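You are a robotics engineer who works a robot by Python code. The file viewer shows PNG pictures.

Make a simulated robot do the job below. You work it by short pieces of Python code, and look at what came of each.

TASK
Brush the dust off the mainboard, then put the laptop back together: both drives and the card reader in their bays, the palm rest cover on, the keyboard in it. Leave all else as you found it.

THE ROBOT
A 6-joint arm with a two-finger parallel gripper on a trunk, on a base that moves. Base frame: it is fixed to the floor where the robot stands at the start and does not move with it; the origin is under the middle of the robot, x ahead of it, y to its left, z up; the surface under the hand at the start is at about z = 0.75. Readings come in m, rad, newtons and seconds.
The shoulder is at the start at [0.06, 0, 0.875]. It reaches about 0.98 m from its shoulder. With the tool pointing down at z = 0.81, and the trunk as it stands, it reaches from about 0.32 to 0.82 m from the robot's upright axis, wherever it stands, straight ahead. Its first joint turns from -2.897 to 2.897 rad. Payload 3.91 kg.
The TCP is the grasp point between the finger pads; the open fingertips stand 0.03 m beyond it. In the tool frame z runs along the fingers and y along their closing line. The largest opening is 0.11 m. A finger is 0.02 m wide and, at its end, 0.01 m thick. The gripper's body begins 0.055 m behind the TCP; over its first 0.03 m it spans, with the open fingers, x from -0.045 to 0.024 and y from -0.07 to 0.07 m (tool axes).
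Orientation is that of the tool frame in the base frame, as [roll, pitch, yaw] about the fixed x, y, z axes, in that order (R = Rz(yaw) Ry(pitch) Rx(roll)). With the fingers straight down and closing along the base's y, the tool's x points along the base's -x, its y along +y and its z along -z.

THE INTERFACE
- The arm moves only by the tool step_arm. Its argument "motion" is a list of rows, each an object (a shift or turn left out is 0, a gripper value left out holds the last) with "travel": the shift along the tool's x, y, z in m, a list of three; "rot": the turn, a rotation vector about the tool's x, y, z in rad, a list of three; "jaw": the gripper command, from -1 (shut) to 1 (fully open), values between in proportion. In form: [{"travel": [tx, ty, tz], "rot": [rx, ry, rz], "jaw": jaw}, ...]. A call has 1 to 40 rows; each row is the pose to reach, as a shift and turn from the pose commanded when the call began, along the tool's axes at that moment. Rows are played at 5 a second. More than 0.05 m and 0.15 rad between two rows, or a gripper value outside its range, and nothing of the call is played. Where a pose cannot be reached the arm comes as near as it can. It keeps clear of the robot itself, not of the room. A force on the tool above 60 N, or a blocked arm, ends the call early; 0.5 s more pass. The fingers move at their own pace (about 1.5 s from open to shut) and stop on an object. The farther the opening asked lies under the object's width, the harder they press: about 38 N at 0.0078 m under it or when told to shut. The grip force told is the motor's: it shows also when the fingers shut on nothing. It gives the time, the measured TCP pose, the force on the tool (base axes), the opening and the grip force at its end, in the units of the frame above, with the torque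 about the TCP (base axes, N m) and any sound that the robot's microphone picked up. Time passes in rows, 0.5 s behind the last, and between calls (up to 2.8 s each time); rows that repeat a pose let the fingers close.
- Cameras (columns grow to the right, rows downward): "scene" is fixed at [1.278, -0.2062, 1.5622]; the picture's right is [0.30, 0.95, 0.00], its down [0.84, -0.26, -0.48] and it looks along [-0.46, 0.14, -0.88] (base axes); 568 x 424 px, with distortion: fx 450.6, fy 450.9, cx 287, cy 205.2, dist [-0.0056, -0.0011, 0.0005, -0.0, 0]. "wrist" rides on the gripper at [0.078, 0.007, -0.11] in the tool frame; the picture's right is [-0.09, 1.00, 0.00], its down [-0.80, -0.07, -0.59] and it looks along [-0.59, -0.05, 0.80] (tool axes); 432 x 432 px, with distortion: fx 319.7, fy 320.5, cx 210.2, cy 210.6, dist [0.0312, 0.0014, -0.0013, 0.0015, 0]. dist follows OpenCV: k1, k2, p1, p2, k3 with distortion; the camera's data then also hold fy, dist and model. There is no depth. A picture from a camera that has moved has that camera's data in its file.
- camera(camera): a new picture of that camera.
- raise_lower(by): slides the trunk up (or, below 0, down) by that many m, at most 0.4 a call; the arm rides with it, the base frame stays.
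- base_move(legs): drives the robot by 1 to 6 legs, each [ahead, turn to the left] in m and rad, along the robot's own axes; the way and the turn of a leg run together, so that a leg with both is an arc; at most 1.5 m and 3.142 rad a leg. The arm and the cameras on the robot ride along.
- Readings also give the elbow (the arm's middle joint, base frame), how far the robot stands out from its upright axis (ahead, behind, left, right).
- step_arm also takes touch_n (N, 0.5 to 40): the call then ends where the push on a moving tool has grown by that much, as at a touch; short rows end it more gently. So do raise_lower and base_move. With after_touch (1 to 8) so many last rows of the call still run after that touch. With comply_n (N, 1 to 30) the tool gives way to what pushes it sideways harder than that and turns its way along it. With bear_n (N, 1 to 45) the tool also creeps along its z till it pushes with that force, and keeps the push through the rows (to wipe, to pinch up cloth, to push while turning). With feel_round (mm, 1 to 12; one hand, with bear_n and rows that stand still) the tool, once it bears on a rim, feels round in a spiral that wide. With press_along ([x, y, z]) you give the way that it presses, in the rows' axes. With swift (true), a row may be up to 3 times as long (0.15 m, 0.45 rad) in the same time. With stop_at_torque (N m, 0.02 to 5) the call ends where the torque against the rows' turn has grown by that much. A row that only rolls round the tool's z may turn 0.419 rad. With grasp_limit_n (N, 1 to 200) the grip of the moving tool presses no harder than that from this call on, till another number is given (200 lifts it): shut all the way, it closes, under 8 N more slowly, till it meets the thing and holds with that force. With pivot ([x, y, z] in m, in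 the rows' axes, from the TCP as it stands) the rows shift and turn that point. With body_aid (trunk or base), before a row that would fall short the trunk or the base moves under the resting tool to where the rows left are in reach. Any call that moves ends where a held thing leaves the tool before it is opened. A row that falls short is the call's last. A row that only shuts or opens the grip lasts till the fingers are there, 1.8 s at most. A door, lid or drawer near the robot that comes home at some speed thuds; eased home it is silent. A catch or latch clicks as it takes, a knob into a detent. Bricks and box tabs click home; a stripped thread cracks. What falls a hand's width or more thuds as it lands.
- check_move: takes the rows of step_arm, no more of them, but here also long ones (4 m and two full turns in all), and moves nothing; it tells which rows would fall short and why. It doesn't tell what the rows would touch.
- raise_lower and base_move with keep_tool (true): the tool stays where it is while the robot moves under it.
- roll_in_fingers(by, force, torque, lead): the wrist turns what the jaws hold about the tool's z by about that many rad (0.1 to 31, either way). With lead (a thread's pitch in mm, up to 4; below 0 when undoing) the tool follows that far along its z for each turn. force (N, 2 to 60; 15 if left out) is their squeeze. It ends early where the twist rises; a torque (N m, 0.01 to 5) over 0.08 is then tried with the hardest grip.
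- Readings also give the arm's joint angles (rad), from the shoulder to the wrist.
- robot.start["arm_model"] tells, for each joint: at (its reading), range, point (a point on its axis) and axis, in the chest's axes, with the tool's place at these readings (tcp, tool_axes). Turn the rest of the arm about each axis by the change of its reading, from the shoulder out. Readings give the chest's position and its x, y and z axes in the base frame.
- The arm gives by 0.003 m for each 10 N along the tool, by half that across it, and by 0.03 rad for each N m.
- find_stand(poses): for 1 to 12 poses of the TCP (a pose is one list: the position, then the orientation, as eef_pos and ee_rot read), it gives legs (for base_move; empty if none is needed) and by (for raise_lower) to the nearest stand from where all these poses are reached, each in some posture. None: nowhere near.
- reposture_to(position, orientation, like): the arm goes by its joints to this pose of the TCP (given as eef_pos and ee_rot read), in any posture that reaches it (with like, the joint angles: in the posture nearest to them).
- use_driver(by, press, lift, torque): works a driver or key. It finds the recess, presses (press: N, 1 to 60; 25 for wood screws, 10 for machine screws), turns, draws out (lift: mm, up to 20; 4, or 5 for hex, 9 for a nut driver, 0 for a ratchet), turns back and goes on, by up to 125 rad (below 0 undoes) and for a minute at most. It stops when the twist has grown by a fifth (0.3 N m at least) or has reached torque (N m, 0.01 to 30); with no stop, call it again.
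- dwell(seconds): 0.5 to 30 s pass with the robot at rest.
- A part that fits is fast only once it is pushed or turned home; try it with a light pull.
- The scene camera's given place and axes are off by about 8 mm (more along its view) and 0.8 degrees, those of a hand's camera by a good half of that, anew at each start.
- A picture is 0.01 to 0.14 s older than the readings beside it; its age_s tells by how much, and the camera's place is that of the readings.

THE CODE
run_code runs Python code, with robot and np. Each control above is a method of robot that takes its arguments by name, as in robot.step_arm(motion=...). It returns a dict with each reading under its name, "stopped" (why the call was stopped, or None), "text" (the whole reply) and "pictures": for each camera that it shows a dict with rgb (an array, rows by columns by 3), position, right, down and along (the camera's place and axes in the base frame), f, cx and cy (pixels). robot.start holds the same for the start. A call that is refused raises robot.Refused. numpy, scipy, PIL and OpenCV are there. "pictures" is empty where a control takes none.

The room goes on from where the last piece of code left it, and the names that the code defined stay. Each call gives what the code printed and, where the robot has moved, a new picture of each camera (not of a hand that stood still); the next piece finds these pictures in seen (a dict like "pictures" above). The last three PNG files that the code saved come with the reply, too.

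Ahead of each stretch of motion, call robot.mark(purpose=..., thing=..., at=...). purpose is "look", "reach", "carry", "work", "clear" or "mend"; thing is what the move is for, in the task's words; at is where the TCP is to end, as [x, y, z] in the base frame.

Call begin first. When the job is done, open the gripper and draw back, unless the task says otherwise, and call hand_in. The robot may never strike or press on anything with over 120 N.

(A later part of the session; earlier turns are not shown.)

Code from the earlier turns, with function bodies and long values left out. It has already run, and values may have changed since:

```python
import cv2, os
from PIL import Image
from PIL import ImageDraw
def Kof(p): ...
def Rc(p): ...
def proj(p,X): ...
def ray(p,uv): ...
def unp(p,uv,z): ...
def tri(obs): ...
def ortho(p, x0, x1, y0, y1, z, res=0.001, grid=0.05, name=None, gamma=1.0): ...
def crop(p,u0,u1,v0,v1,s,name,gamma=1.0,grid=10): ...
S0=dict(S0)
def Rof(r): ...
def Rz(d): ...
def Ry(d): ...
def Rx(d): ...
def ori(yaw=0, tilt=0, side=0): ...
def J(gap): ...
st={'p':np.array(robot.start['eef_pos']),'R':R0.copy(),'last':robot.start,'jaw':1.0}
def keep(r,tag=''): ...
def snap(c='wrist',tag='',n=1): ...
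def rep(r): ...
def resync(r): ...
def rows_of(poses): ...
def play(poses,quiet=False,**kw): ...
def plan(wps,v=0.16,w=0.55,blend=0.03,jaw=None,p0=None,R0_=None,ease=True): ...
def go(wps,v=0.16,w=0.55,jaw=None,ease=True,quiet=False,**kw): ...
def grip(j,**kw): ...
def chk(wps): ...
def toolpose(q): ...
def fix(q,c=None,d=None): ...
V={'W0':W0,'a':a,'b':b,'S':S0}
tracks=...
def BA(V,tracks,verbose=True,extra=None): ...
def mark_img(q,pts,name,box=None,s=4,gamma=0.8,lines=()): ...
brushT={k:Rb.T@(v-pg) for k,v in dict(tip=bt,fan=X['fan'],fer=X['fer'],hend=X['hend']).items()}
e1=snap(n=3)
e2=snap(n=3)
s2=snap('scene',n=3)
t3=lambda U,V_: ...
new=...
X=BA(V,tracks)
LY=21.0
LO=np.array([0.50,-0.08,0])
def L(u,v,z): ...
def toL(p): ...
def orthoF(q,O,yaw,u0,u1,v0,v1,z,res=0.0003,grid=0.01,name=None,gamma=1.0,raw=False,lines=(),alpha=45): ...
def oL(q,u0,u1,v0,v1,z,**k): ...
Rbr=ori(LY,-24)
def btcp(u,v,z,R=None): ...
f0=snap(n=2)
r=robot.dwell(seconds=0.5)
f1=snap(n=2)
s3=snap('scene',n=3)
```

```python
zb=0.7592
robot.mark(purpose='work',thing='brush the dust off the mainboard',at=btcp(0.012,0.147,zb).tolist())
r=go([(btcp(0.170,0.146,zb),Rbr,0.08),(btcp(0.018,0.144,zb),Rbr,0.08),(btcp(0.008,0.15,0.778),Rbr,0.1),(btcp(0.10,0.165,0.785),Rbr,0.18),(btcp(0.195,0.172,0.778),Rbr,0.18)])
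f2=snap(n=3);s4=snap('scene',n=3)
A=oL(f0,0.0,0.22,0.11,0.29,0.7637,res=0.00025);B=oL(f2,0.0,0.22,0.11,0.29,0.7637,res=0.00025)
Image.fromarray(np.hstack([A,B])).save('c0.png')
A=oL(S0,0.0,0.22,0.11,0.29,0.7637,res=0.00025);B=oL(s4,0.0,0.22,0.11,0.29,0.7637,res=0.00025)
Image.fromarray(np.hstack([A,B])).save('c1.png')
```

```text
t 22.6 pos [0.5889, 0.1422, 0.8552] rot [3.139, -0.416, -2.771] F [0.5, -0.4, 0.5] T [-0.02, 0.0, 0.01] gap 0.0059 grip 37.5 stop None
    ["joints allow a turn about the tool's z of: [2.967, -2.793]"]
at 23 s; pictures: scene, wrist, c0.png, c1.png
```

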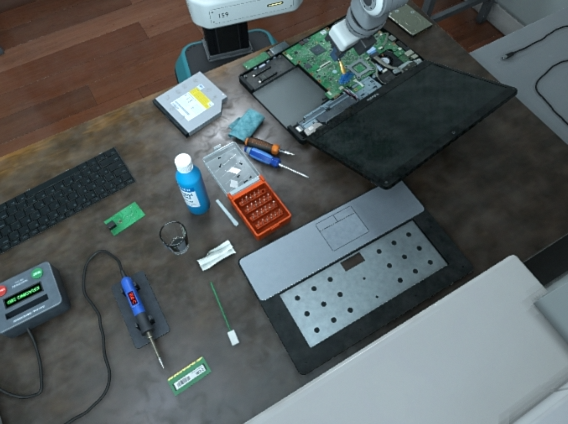

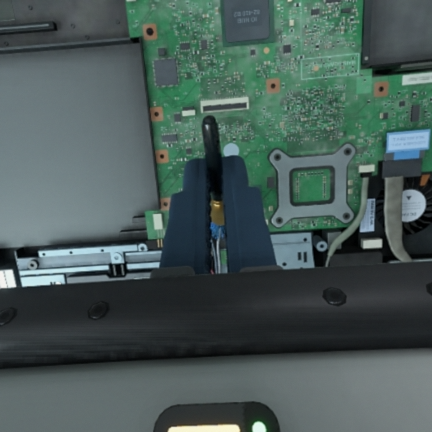

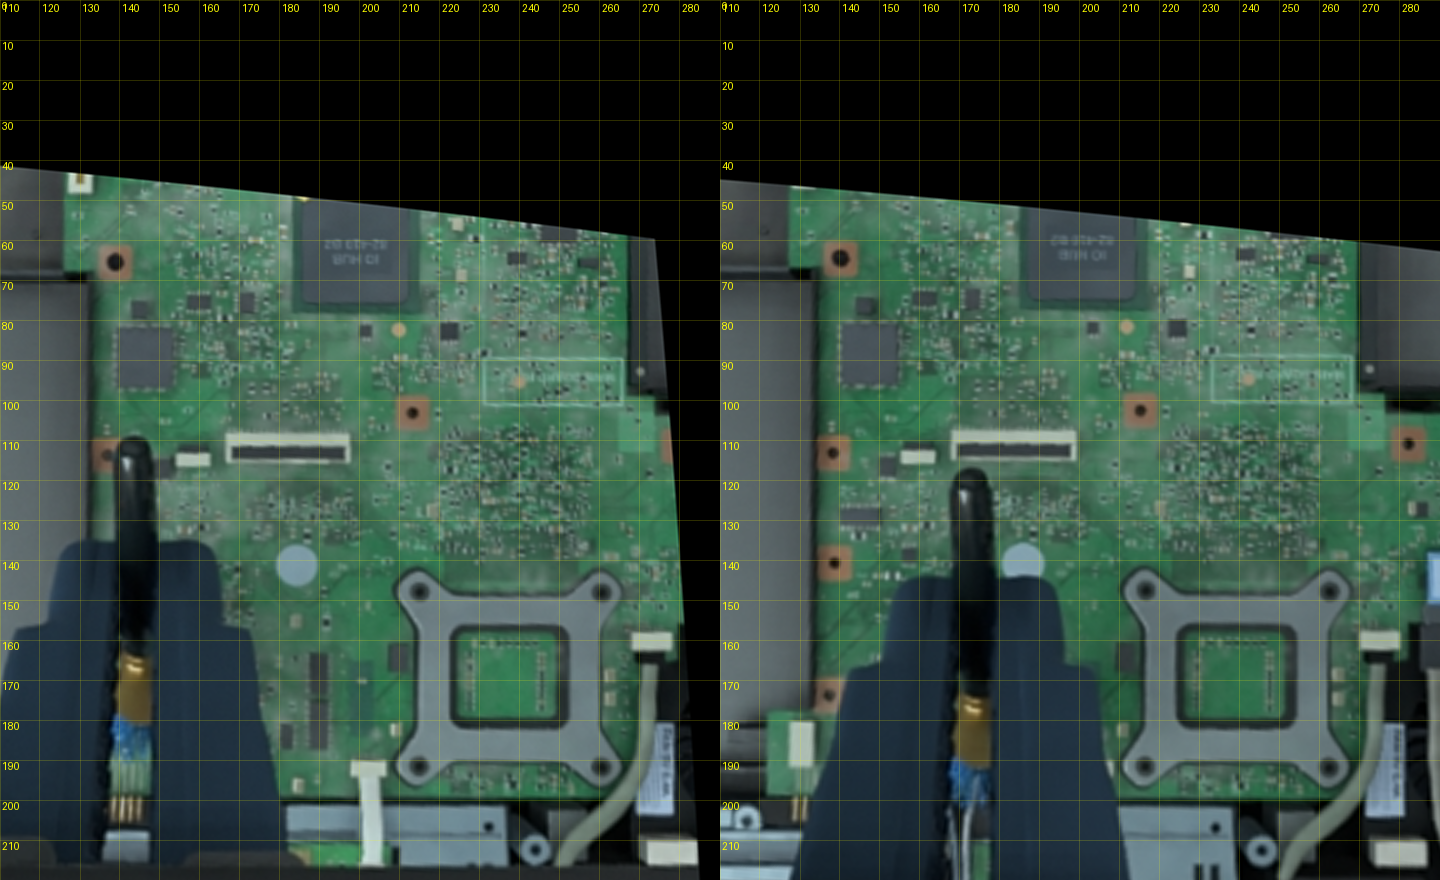

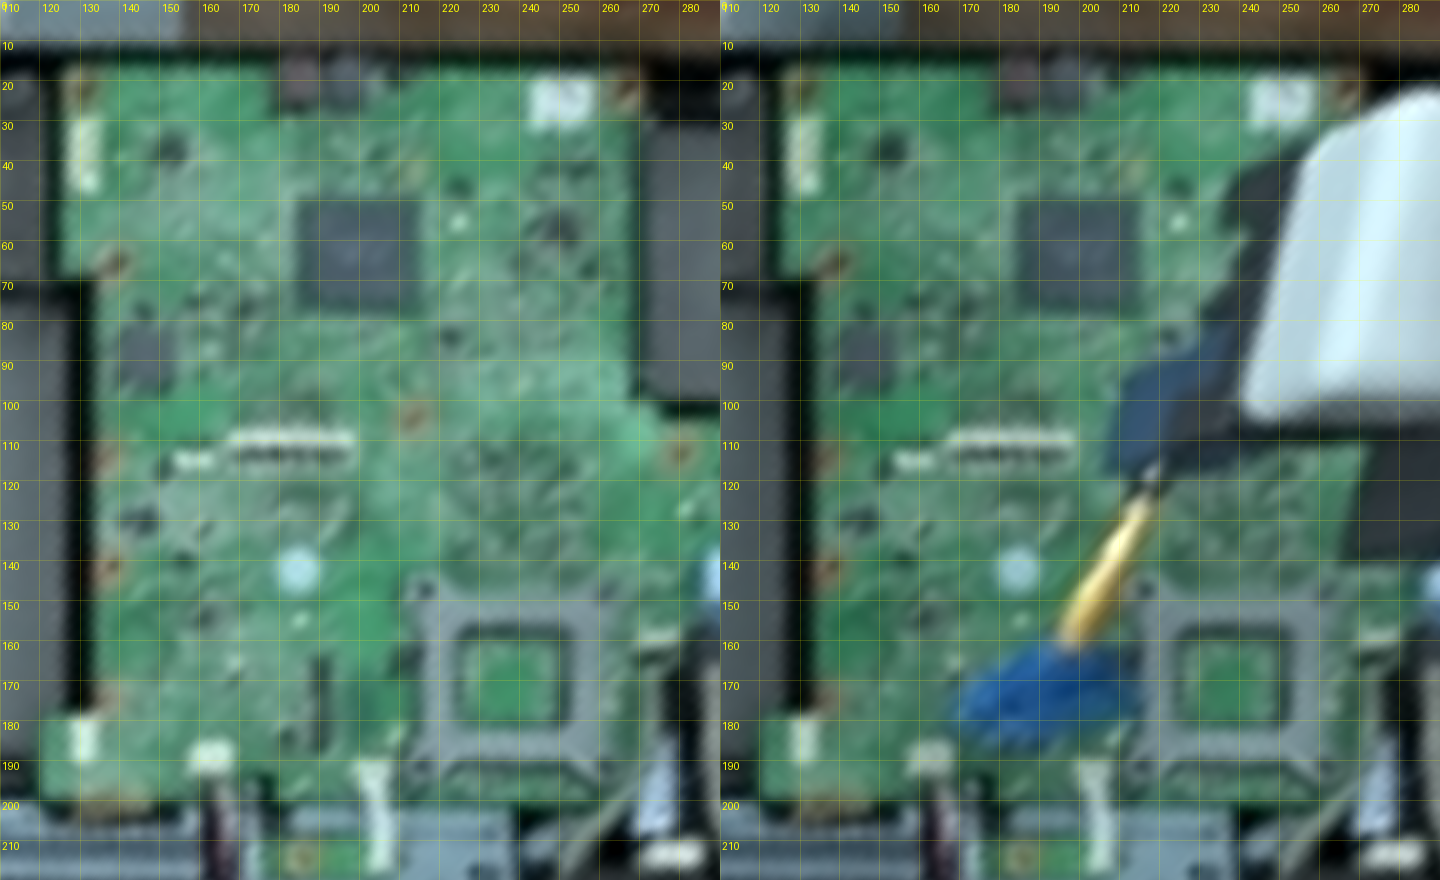

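```python
BOX=(0.01,0.24,0.115,0.375);RES=0.0005
def wmask(gap=0.006):
    m=np.full((432,432),255,np.uint8)
    cv2.fillPoly(m,[np.array([[0,284],[432,256],[432,432],[0,432]])],0)
    cv2.fillPoly(m,[np.array([[180,152],[198,152],[198,110],[222,110],[224,150],[251,150],[264,182],[280,260],[298,262],[298,290],[146,290],[148,264],[157,260],[167,190]])],0)
    return m
def board(q,ref=None):
    im=oL(q,*BOX,0.7637,res=RES,raw=True).astype(np.float32)
    if q['rgb'].shape[1]==432:
        qq=dict(q);qq['rgb']=np.dstack([wmask()]*3);m=oL(qq,*BOX,0.7637,res=RES,raw=True)[...,0]>250
    else: m=np.ones(im.shape[:2],bool)
    if ref is not None:
        hp=lambda x:(lambda g:g-cv2.GaussianBlur(g,(0,0),6))(cv2.GaussianBlur(x.mean(2),(0,0),1))
        mm=(cv2.erode((m&ref[1]).astype(np.uint8),np.ones((15,15))))
        Wm=np.eye(2,3,dtype=np.float32)
        A_=hp(ref[0])*mm;B_=hp(im)*mm
        sh,_=cv2.phaseCorrelate(A_,B_);Wm[:,2]=sh
        try: _,Wm=cv2.findTransformECC(A_.astype(np.float32),B_.astype(np.float32),Wm,cv2.MOTION_AFFINE,(3,100,1e-5),mm,3)
        except Exception as ex: print('ecc fail')
        sz=im.shape[1::-1]
        im=cv2.warpAffine(im,Wm,sz,flags=cv2.INTER_LINEAR+cv2.WARP_INVERSE_MAP);m=cv2.warpAffine(m.astype(np.uint8),Wm,sz,flags=cv2.WARP_INVERSE_MAP)>0
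    return im,m
def grey(im): 
    x=cv2.GaussianBlur(im,(0,0),3);return x[...,0]/np.maximum(x[...,1],1)
def heat(x,m,lo,hi,s=1.5):
    h=cv2.applyColorMap(np.clip((x-lo)/(hi-lo)*255,0,255).astype(np.uint8),cv2.COLORMAP_JET)[...,::-1].copy();h[~m]=0
    I=Image.fromarray(h).resize((int(h.shape[1]*s),int(h.shape[0]*s)));D=ImageDraw.Draw(I)
    for u in np.arange(0.02,BOX[1],0.02): D.text((0,(u-BOX[0])/RES*s-5),'%d'%round(u*1000),fill=(255,255,255))
    for v in np.arange(0.12,BOX[3],0.02): D.text(((v-BOX[2])/RES*s-8,0),'%d'%round(v*1000),fill=(255,255,255))
    return np.array(I)
B1=board(e1);B2=board(e2,B1);F0=board(f0,B1);F2=board(f2,B1)
ref=(np.where(B1[1][...,None],B1[0],B2[0]),B1[1]|B2[1])
Image.fromarray(np.vstack([np.hstack([heat(grey(ref[0]),ref[1],0.4,0.95),heat(grey(F2[0]),F2[1],0.4,0.95)]),np.hstack([heat(grey(F2[0])-grey(ref[0]),F2[1]&ref[1],-0.2,0.2),heat(grey(F2[0])-grey(F0[0]),F2[1]&F0[1],-0.2,0.2)])])).save('c0.png')
SB0=board(S0);SB=board(s4)
Image.fromarray(np.hstack([heat(grey(SB0[0]),SB0[1],0.4,0.95),heat(grey(SB[0])-grey(SB0[0]),SB[1],-0.2,0.2)])).save('c1.png')
```

```text
ecc fail
at 23 s; pictures: c0.png, c1.png
```

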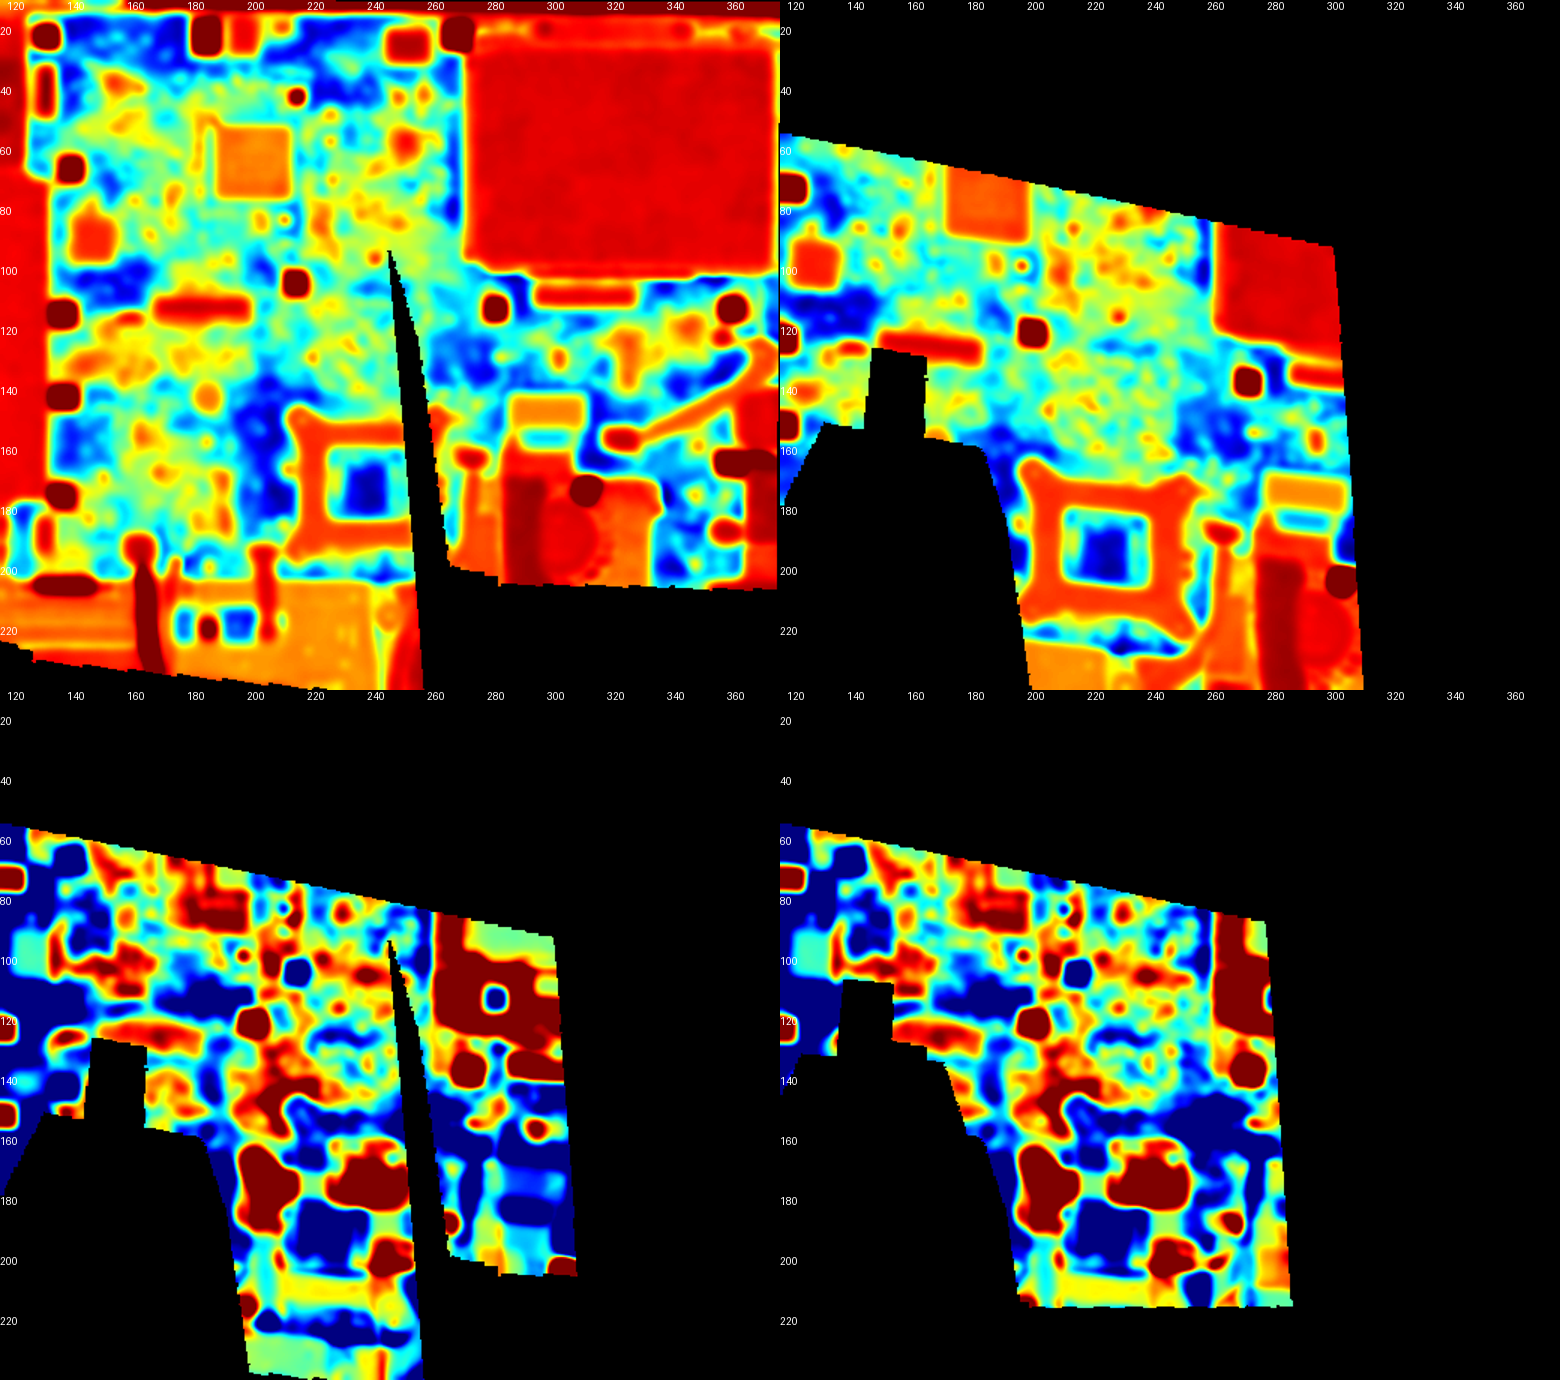

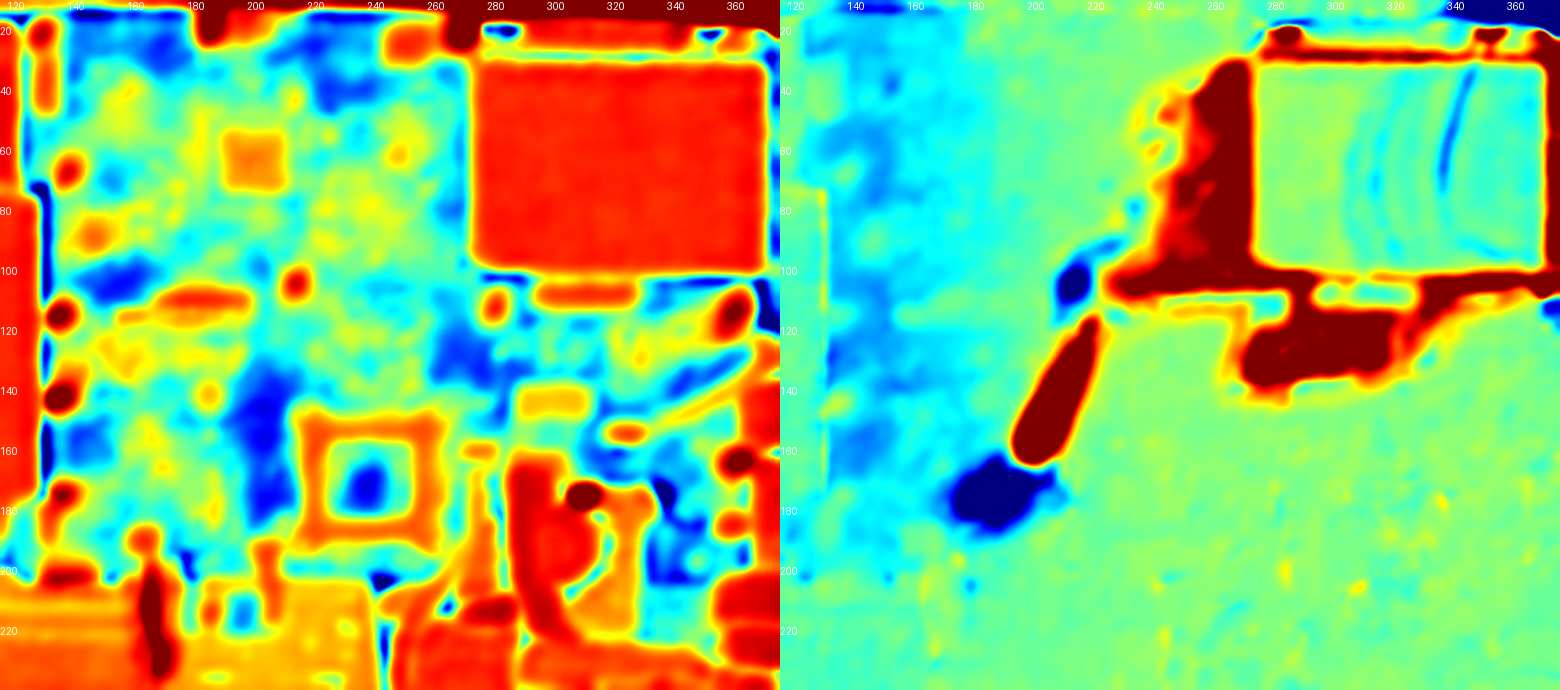

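```python
def board(q,ref=None):
    im=oL(q,*BOX,0.7637,res=RES,raw=True).astype(np.float32)
    if q['rgb'].shape[1]==432:
        qq=dict(q);qq['rgb']=np.dstack([wmask()]*3);m=oL(qq,*BOX,0.7637,res=RES,raw=True)[...,0]>250
    else: m=np.ones(im.shape[:2],bool)
    if ref is not None:
        hp=lambda x:(lambda g:g-cv2.GaussianBlur(g,(0,0),5))(cv2.GaussianBlur(x.mean(2),(0,0),1))
        A_=hp(ref[0]);B_=hp(im);mm=cv2.erode((m&ref[1]).astype(np.uint8),np.ones((21,21)),borderValue=0)>0
        best=max(((A_*np.roll(B_,(-dy,-dx),(0,1)))[mm].sum(),dx,dy) for dx in range(-8,9) for dy in range(-8,9))
        Wm=np.array([[1,0,best[1]],[0,1,best[2]]],np.float32);sz=im.shape[1::-1]
        im=cv2.warpAffine(im,Wm,sz,flags=cv2.INTER_LINEAR+cv2.WARP_INVERSE_MAP);m=cv2.warpAffine(m.astype(np.uint8),Wm,sz,flags=cv2.WARP_INVERSE_MAP)>0
    return im,m
B2=board(e2,B1);ref=(np.where(B1[1][...,None],B1[0],B2[0]),B1[1]|B2[1])
Rbr=ori(LY,-35)
chk([(btcp(u,v,0.757),Rbr) for u,v in[(0.2,0.17),(0.015,0.13),(0.015,0.26),(0.2,0.26),(0.22,0.35),(0.1,0.35)]])
zb=0.7575
robot.mark(purpose='work',thing='brush the dust off the mainboard',at=btcp(0.018,0.172,zb).tolist())
r=go([(btcp(0.186,0.172,zb),Rbr,0.06),(btcp(0.10,0.172,zb),Rbr,0.09),(btcp(0.022,0.172,zb),Rbr,0.09)])
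g0=snap(n=2)
r=go([(btcp(0.07,0.172,zb),Rbr,0.05)])
g1=snap(n=2);s5=snap('scene',n=3)
crop(s5,270,370,10,110,9,'c0.png',gamma=0.8)
Image.fromarray(np.hstack([g0['rgb'],g1['rgb']])).resize((1728,864),Image.BICUBIC).save('w.png')
print(r['joint angles'])
```

```text
every row is in reach
t 25.6 pos [0.4419, 0.0836, 0.8381] rot [3.138, -0.609, -2.774] F [0.6, 0.3, -0.7] T [-0.02, -0.01, -0.01] gap 0.0059 grip 38.0 stop None
    ["joints allow a turn about the tool's z of: [2.967, -2.793]"]
t 27.5 pos [0.4867, 0.1006, 0.8373] rot [3.138, -0.609, -2.774] F [-0.7, 0.2, 0.6] T [0.01, -0.03, 0.01] gap 0.0059 grip 37.9 stop None
    ["joints allow a turn about the tool's z of: [2.967, -2.793]"]
[-0.258, 0.534, 0.0, 1.686, -0.061, 1.527, -0.087]
at 28 s; pictures: scene, wrist, c0.png, w.png
```

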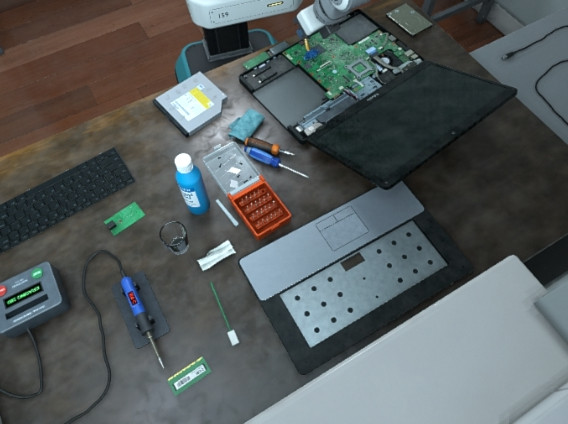

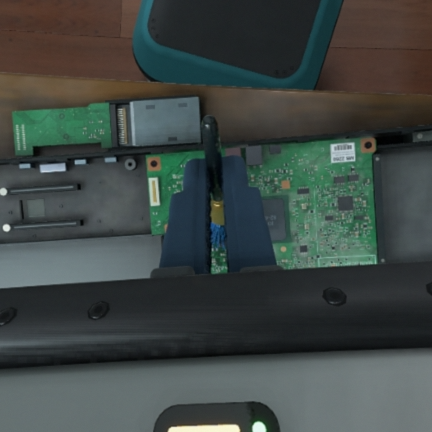

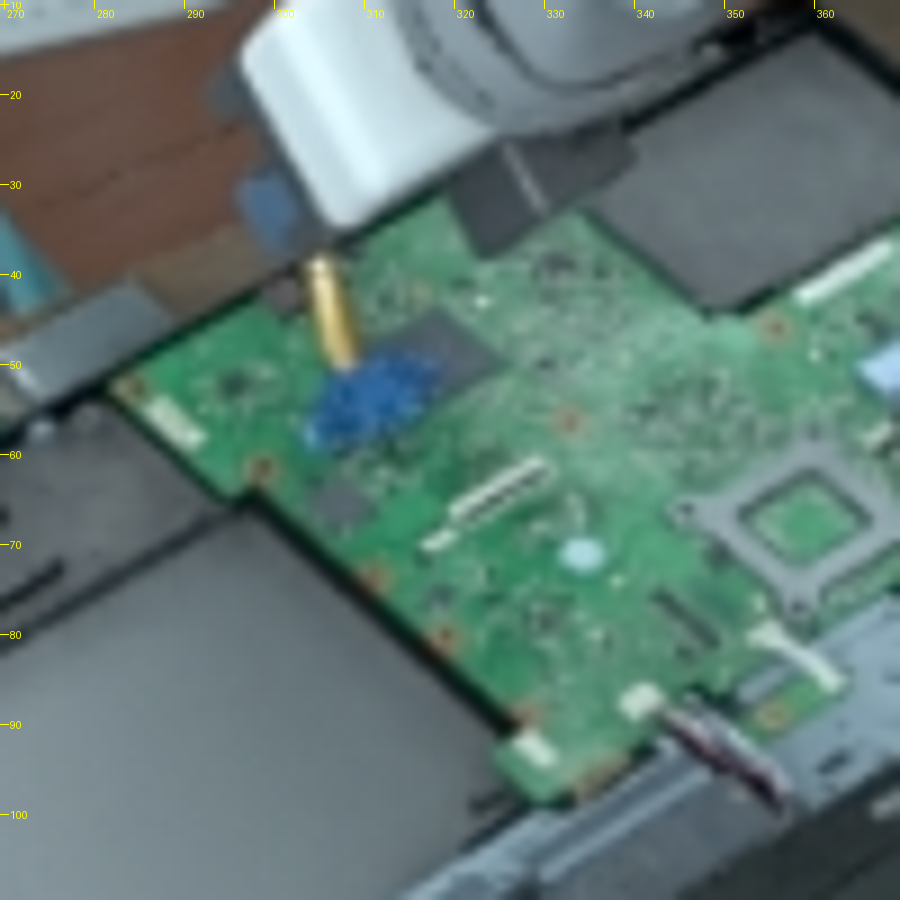

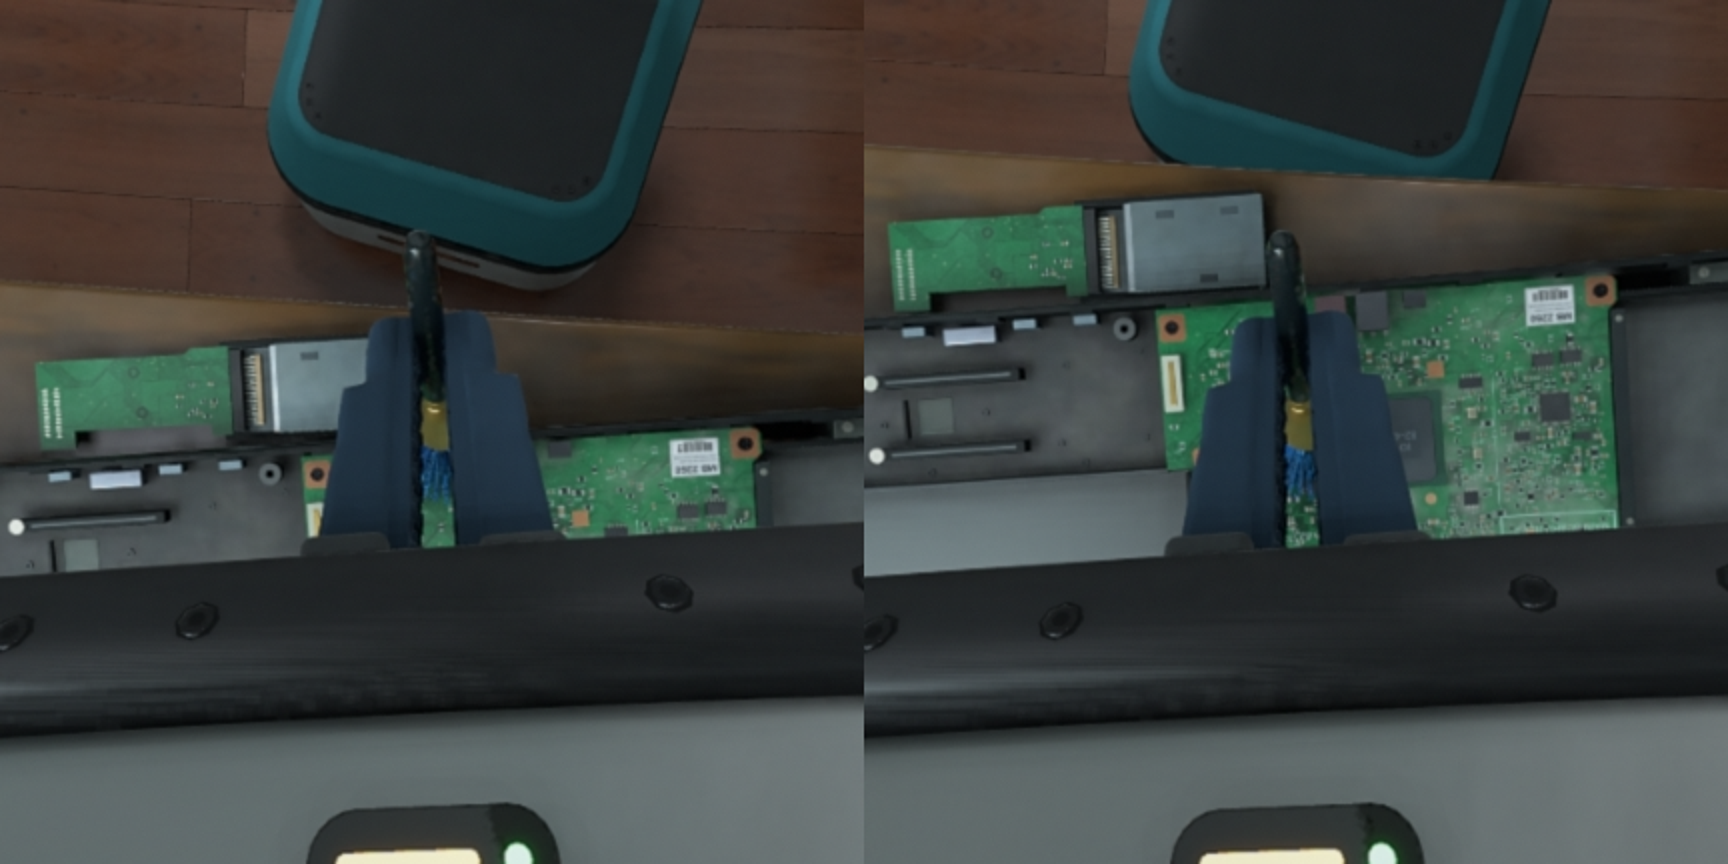

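```python
SB=board(s5)
Image.fromarray(np.hstack([heat(grey(SB[0]),SB0[1],0.3,0.85),heat(grey(SB[0])-grey(SB0[0]),SB[1],-0.3,0.3)])).save('c1.png')
oL(s5,0.0,0.25,0.11,0.39,0.7637,res=0.00025,name='c0.png',grid=0.02)
```

```text
at 28 s; pictures: c1.png, c0.png
```

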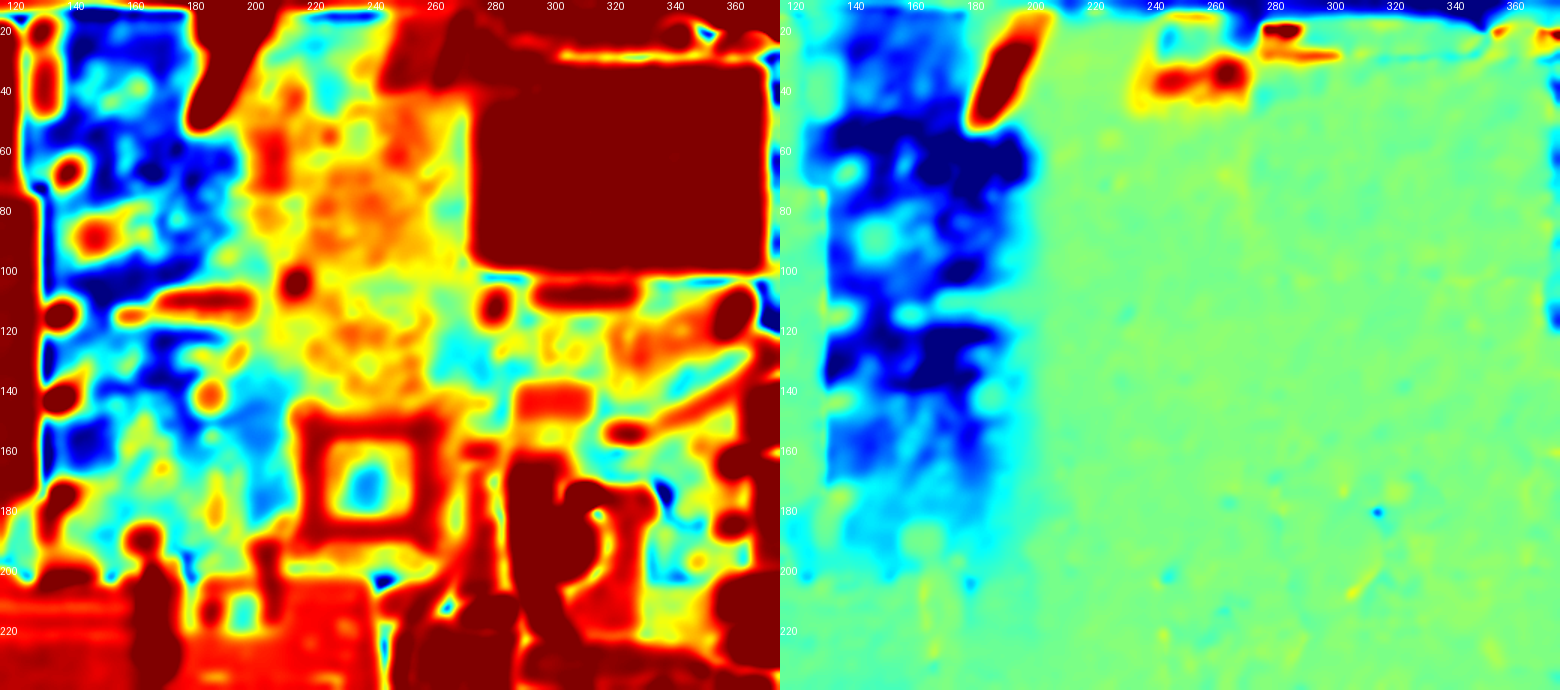

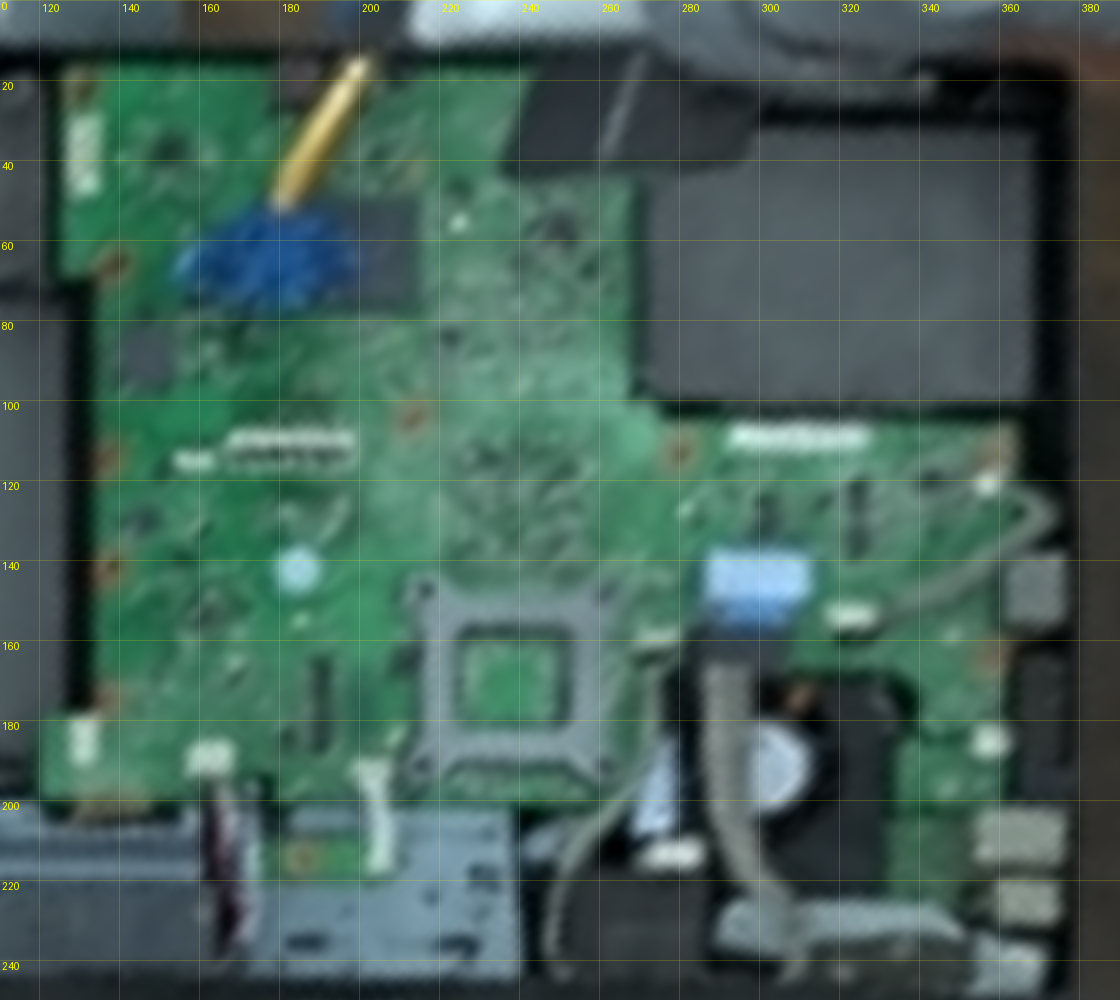

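```python
def strokes(uv,z=0.7575,v=0.09,**kw):
    return go([(btcp(p[0]/1000,p[1]/1000,p[2] if len(p)>2 else z),Rbr,v) for p in uv],**kw)
path=[(204,168),(204,138),(14,138),(14,186),(204,188),(204,205),(14,205),(14,222),(204,222),(204,239),(14,239),(14,256),(204,258),(200,276),(102,278),(102,296),(172,296),(172,314),(102,314),(102,332),(165,332),(226,340),(226,352),(102,352),(95,350,0.79)]
robot.mark(purpose='work',thing='brush the dust off the mainboard',at=btcp(0.095,0.35,0.79).tolist())
r=strokes(path)
g2=snap(n=3);s6=snap('scene',n=4)
SB=board(s6)
Image.fromarray(np.hstack([heat(grey(SB[0]),SB0[1],0.2,0.8),heat(grey(SB[0])-grey(SB0[0]),SB[1],-0.4,0.4)])).save('c1.png')
oL(s6,0.0,0.25,0.11,0.39,0.7637,res=0.00025,name='c0.png',grid=0.02)
Image.fromarray(g2['rgb']).resize((1296,1296),Image.BICUBIC).save('c2.png')
```

```text
!! off by 0.006118578603913712
t 51.7 pos [0.446, 0.2758, 0.8707] rot [3.14, -0.609, -2.772] F [0.0, 1.3, -0.1] T [0.0, -0.01, 0.01] gap 0.0057 grip 38.0 stop None
    ["joints allow a turn about the tool's z of: [2.793, -3.142]"]
at 52 s; pictures: scene, wrist, c1.png, c0.png, c2.png
```

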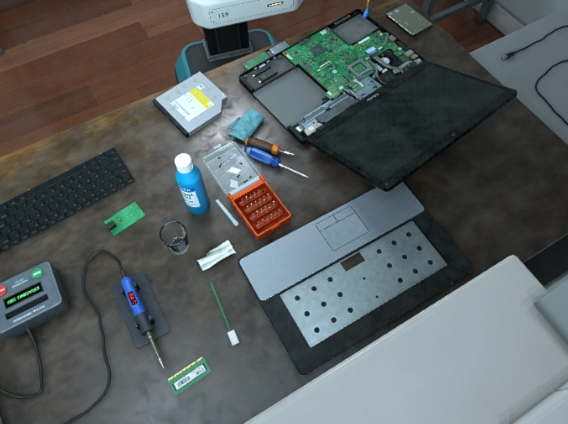

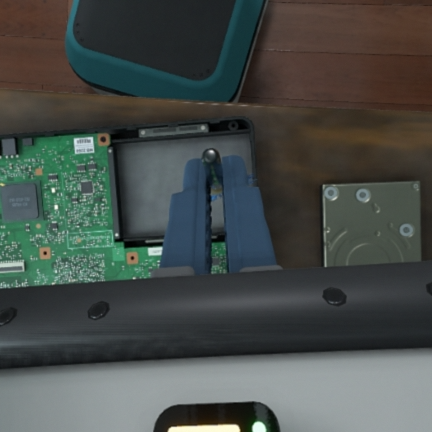

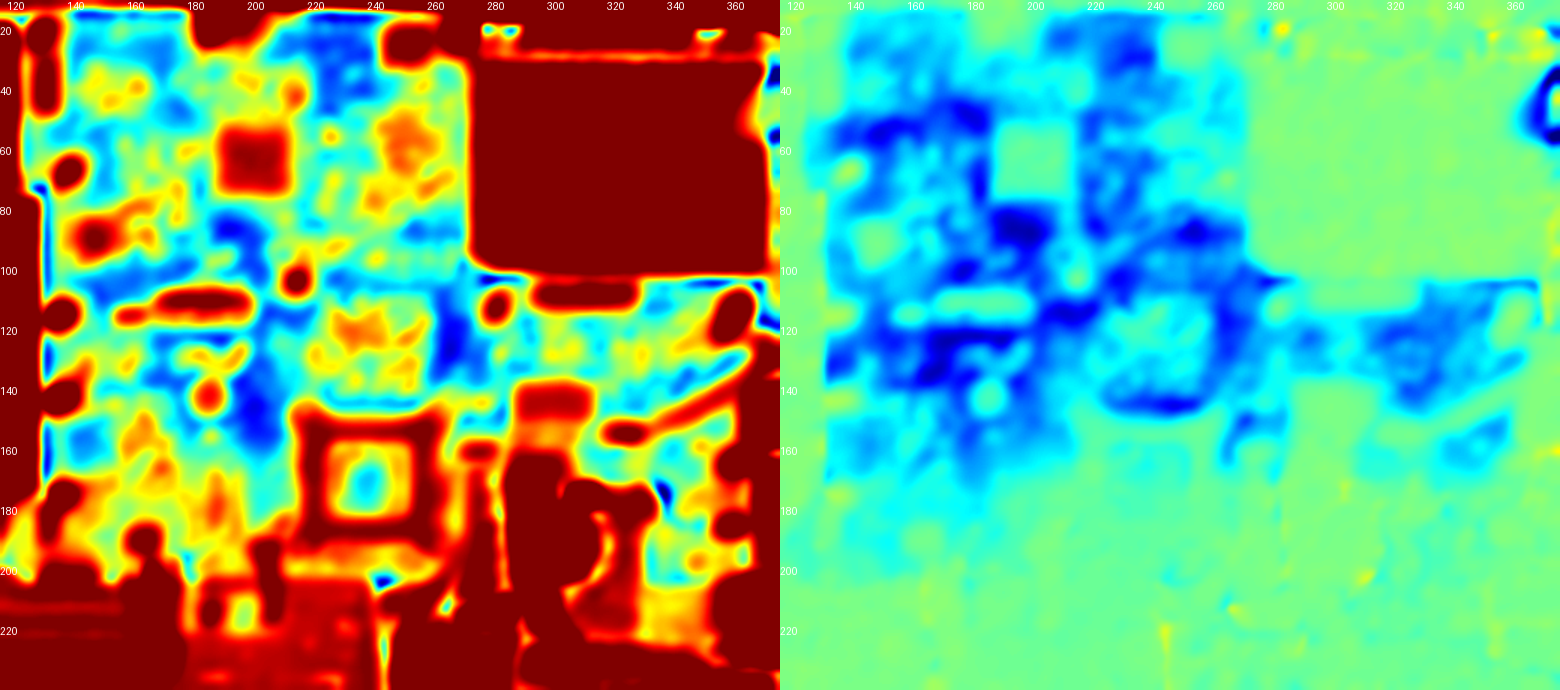

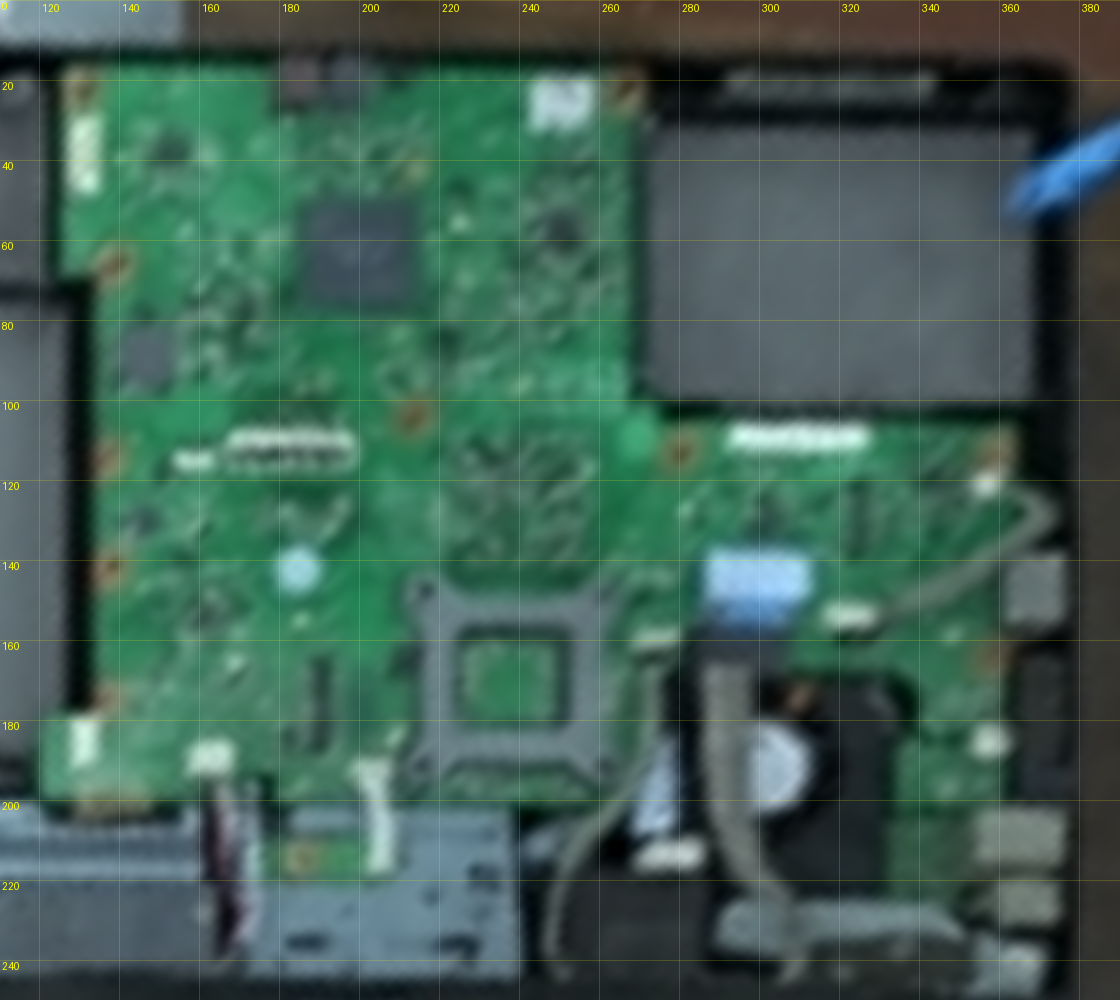

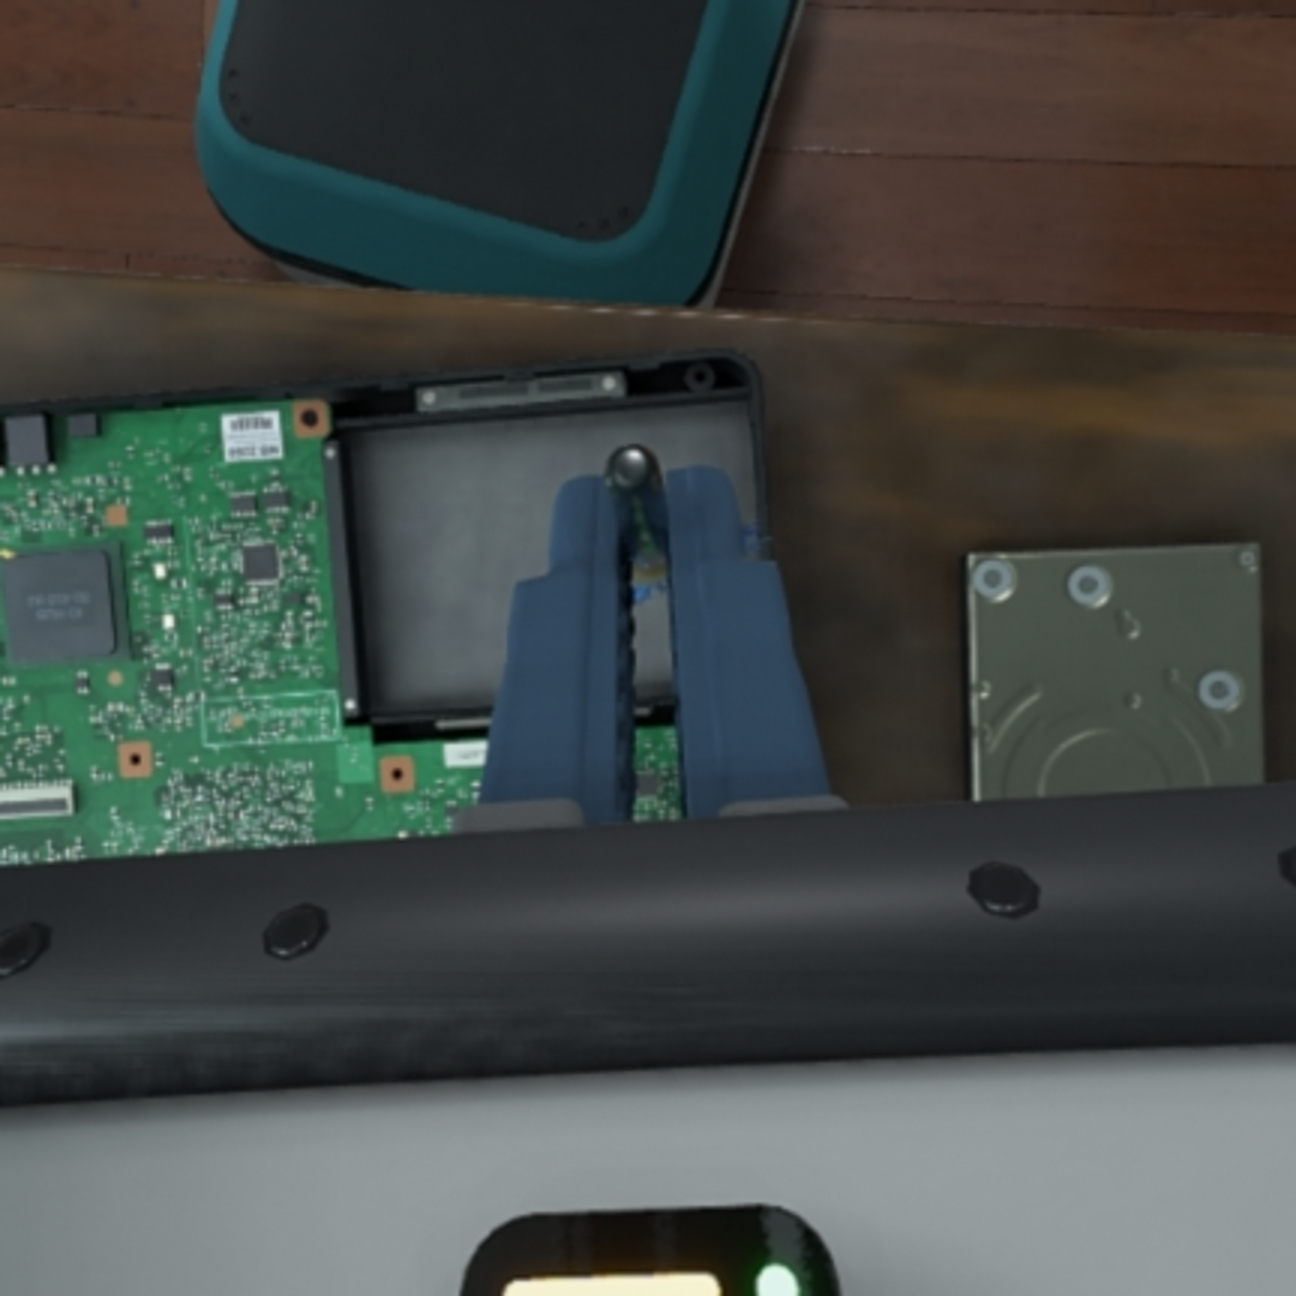

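```python
d_=np.abs(s6['rgb'].astype(int)-S0['rgb'].astype(int)).max(2)
Image.fromarray(np.clip(d_*4,0,255).astype(np.uint8)).resize((568*2,424*2)).save('c0.png')
crop(s6,335,405,0,45,16,'c1.png',gamma=0.7)
crop(g2,160,280,130,230,10,'c2.png',gamma=0.7)
for q in (S0,s2,s3,s4,s5,s6):
    g=q['rgb'].astype(np.float32).mean(2);t=S0['rgb'].astype(np.float32).mean(2)
    out=[]
    for (u0,u1,v0,v1) in[(372,402,172,196),(500,524,76,104),(280,305,115,145),(236,262,68,92),(340,372,55,80)]:
        Wm=np.eye(2,3,dtype=np.float32)
        try: _,Wm=cv2.findTransformECC(t[v0:v1,u0:u1].copy(),g[v0:v1,u0:u1].copy(),Wm,cv2.MOTION_TRANSLATION,(3,100,1e-5),None,1)
        except: pass
        out.append(np.round(Wm[:,2],2).tolist())
    print(out)
```

```text
[[0.0, -0.0], [0.0, 0.0], [0.0, 0.0], [-0.0, -0.0], [0.0, 0.0]]
[[0.009999999776482582, -0.05000000074505806], [0.0, 0.009999999776482582], [0.009999999776482582, -0.019999999552965164], [0.41999998688697815, -0.09000000357627869], [0.009999999776482582, -0.019999999552965164]]
[[0.019999999552965164, 0.05999999865889549], [-0.009999999776482582, 0.05999999865889549], [-0.009999999776482582, -0.009999999776482582], [0.4099999964237213, -0.07000000029802322], [0.11999999731779099, 0.07999999821186066]]
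[[-0.0, 0.17000000178813934], [-0.05000000074505806, 0.23999999463558197], [0.019999999552965164, 0.009999999776482582], [0.4000000059604645, -0.07000000029802322], [0.36000001430511475, 0.05000000074505806]]
[[0.029999999329447746, 0.3499999940395355], [-0.009999999776482582, 0.44999998807907104], [0.029999999329447746, -0.009999999776482582], [0.4000000059604645, -0.07999999821186066], [0.029999999329447746, -0.009999999776482582]]
[[0.2800000011920929, 1.850000023841858], [0.07999999821186066, 1.909999966621399], [0.029999999329447746, 0.019999999552965164], [0.4300000071525574, -0.11999999731779099], [0.10000000149011612, 0.03999999910593033]]
at 52 s; pictures: c0.png, c1.png, c2.png
```

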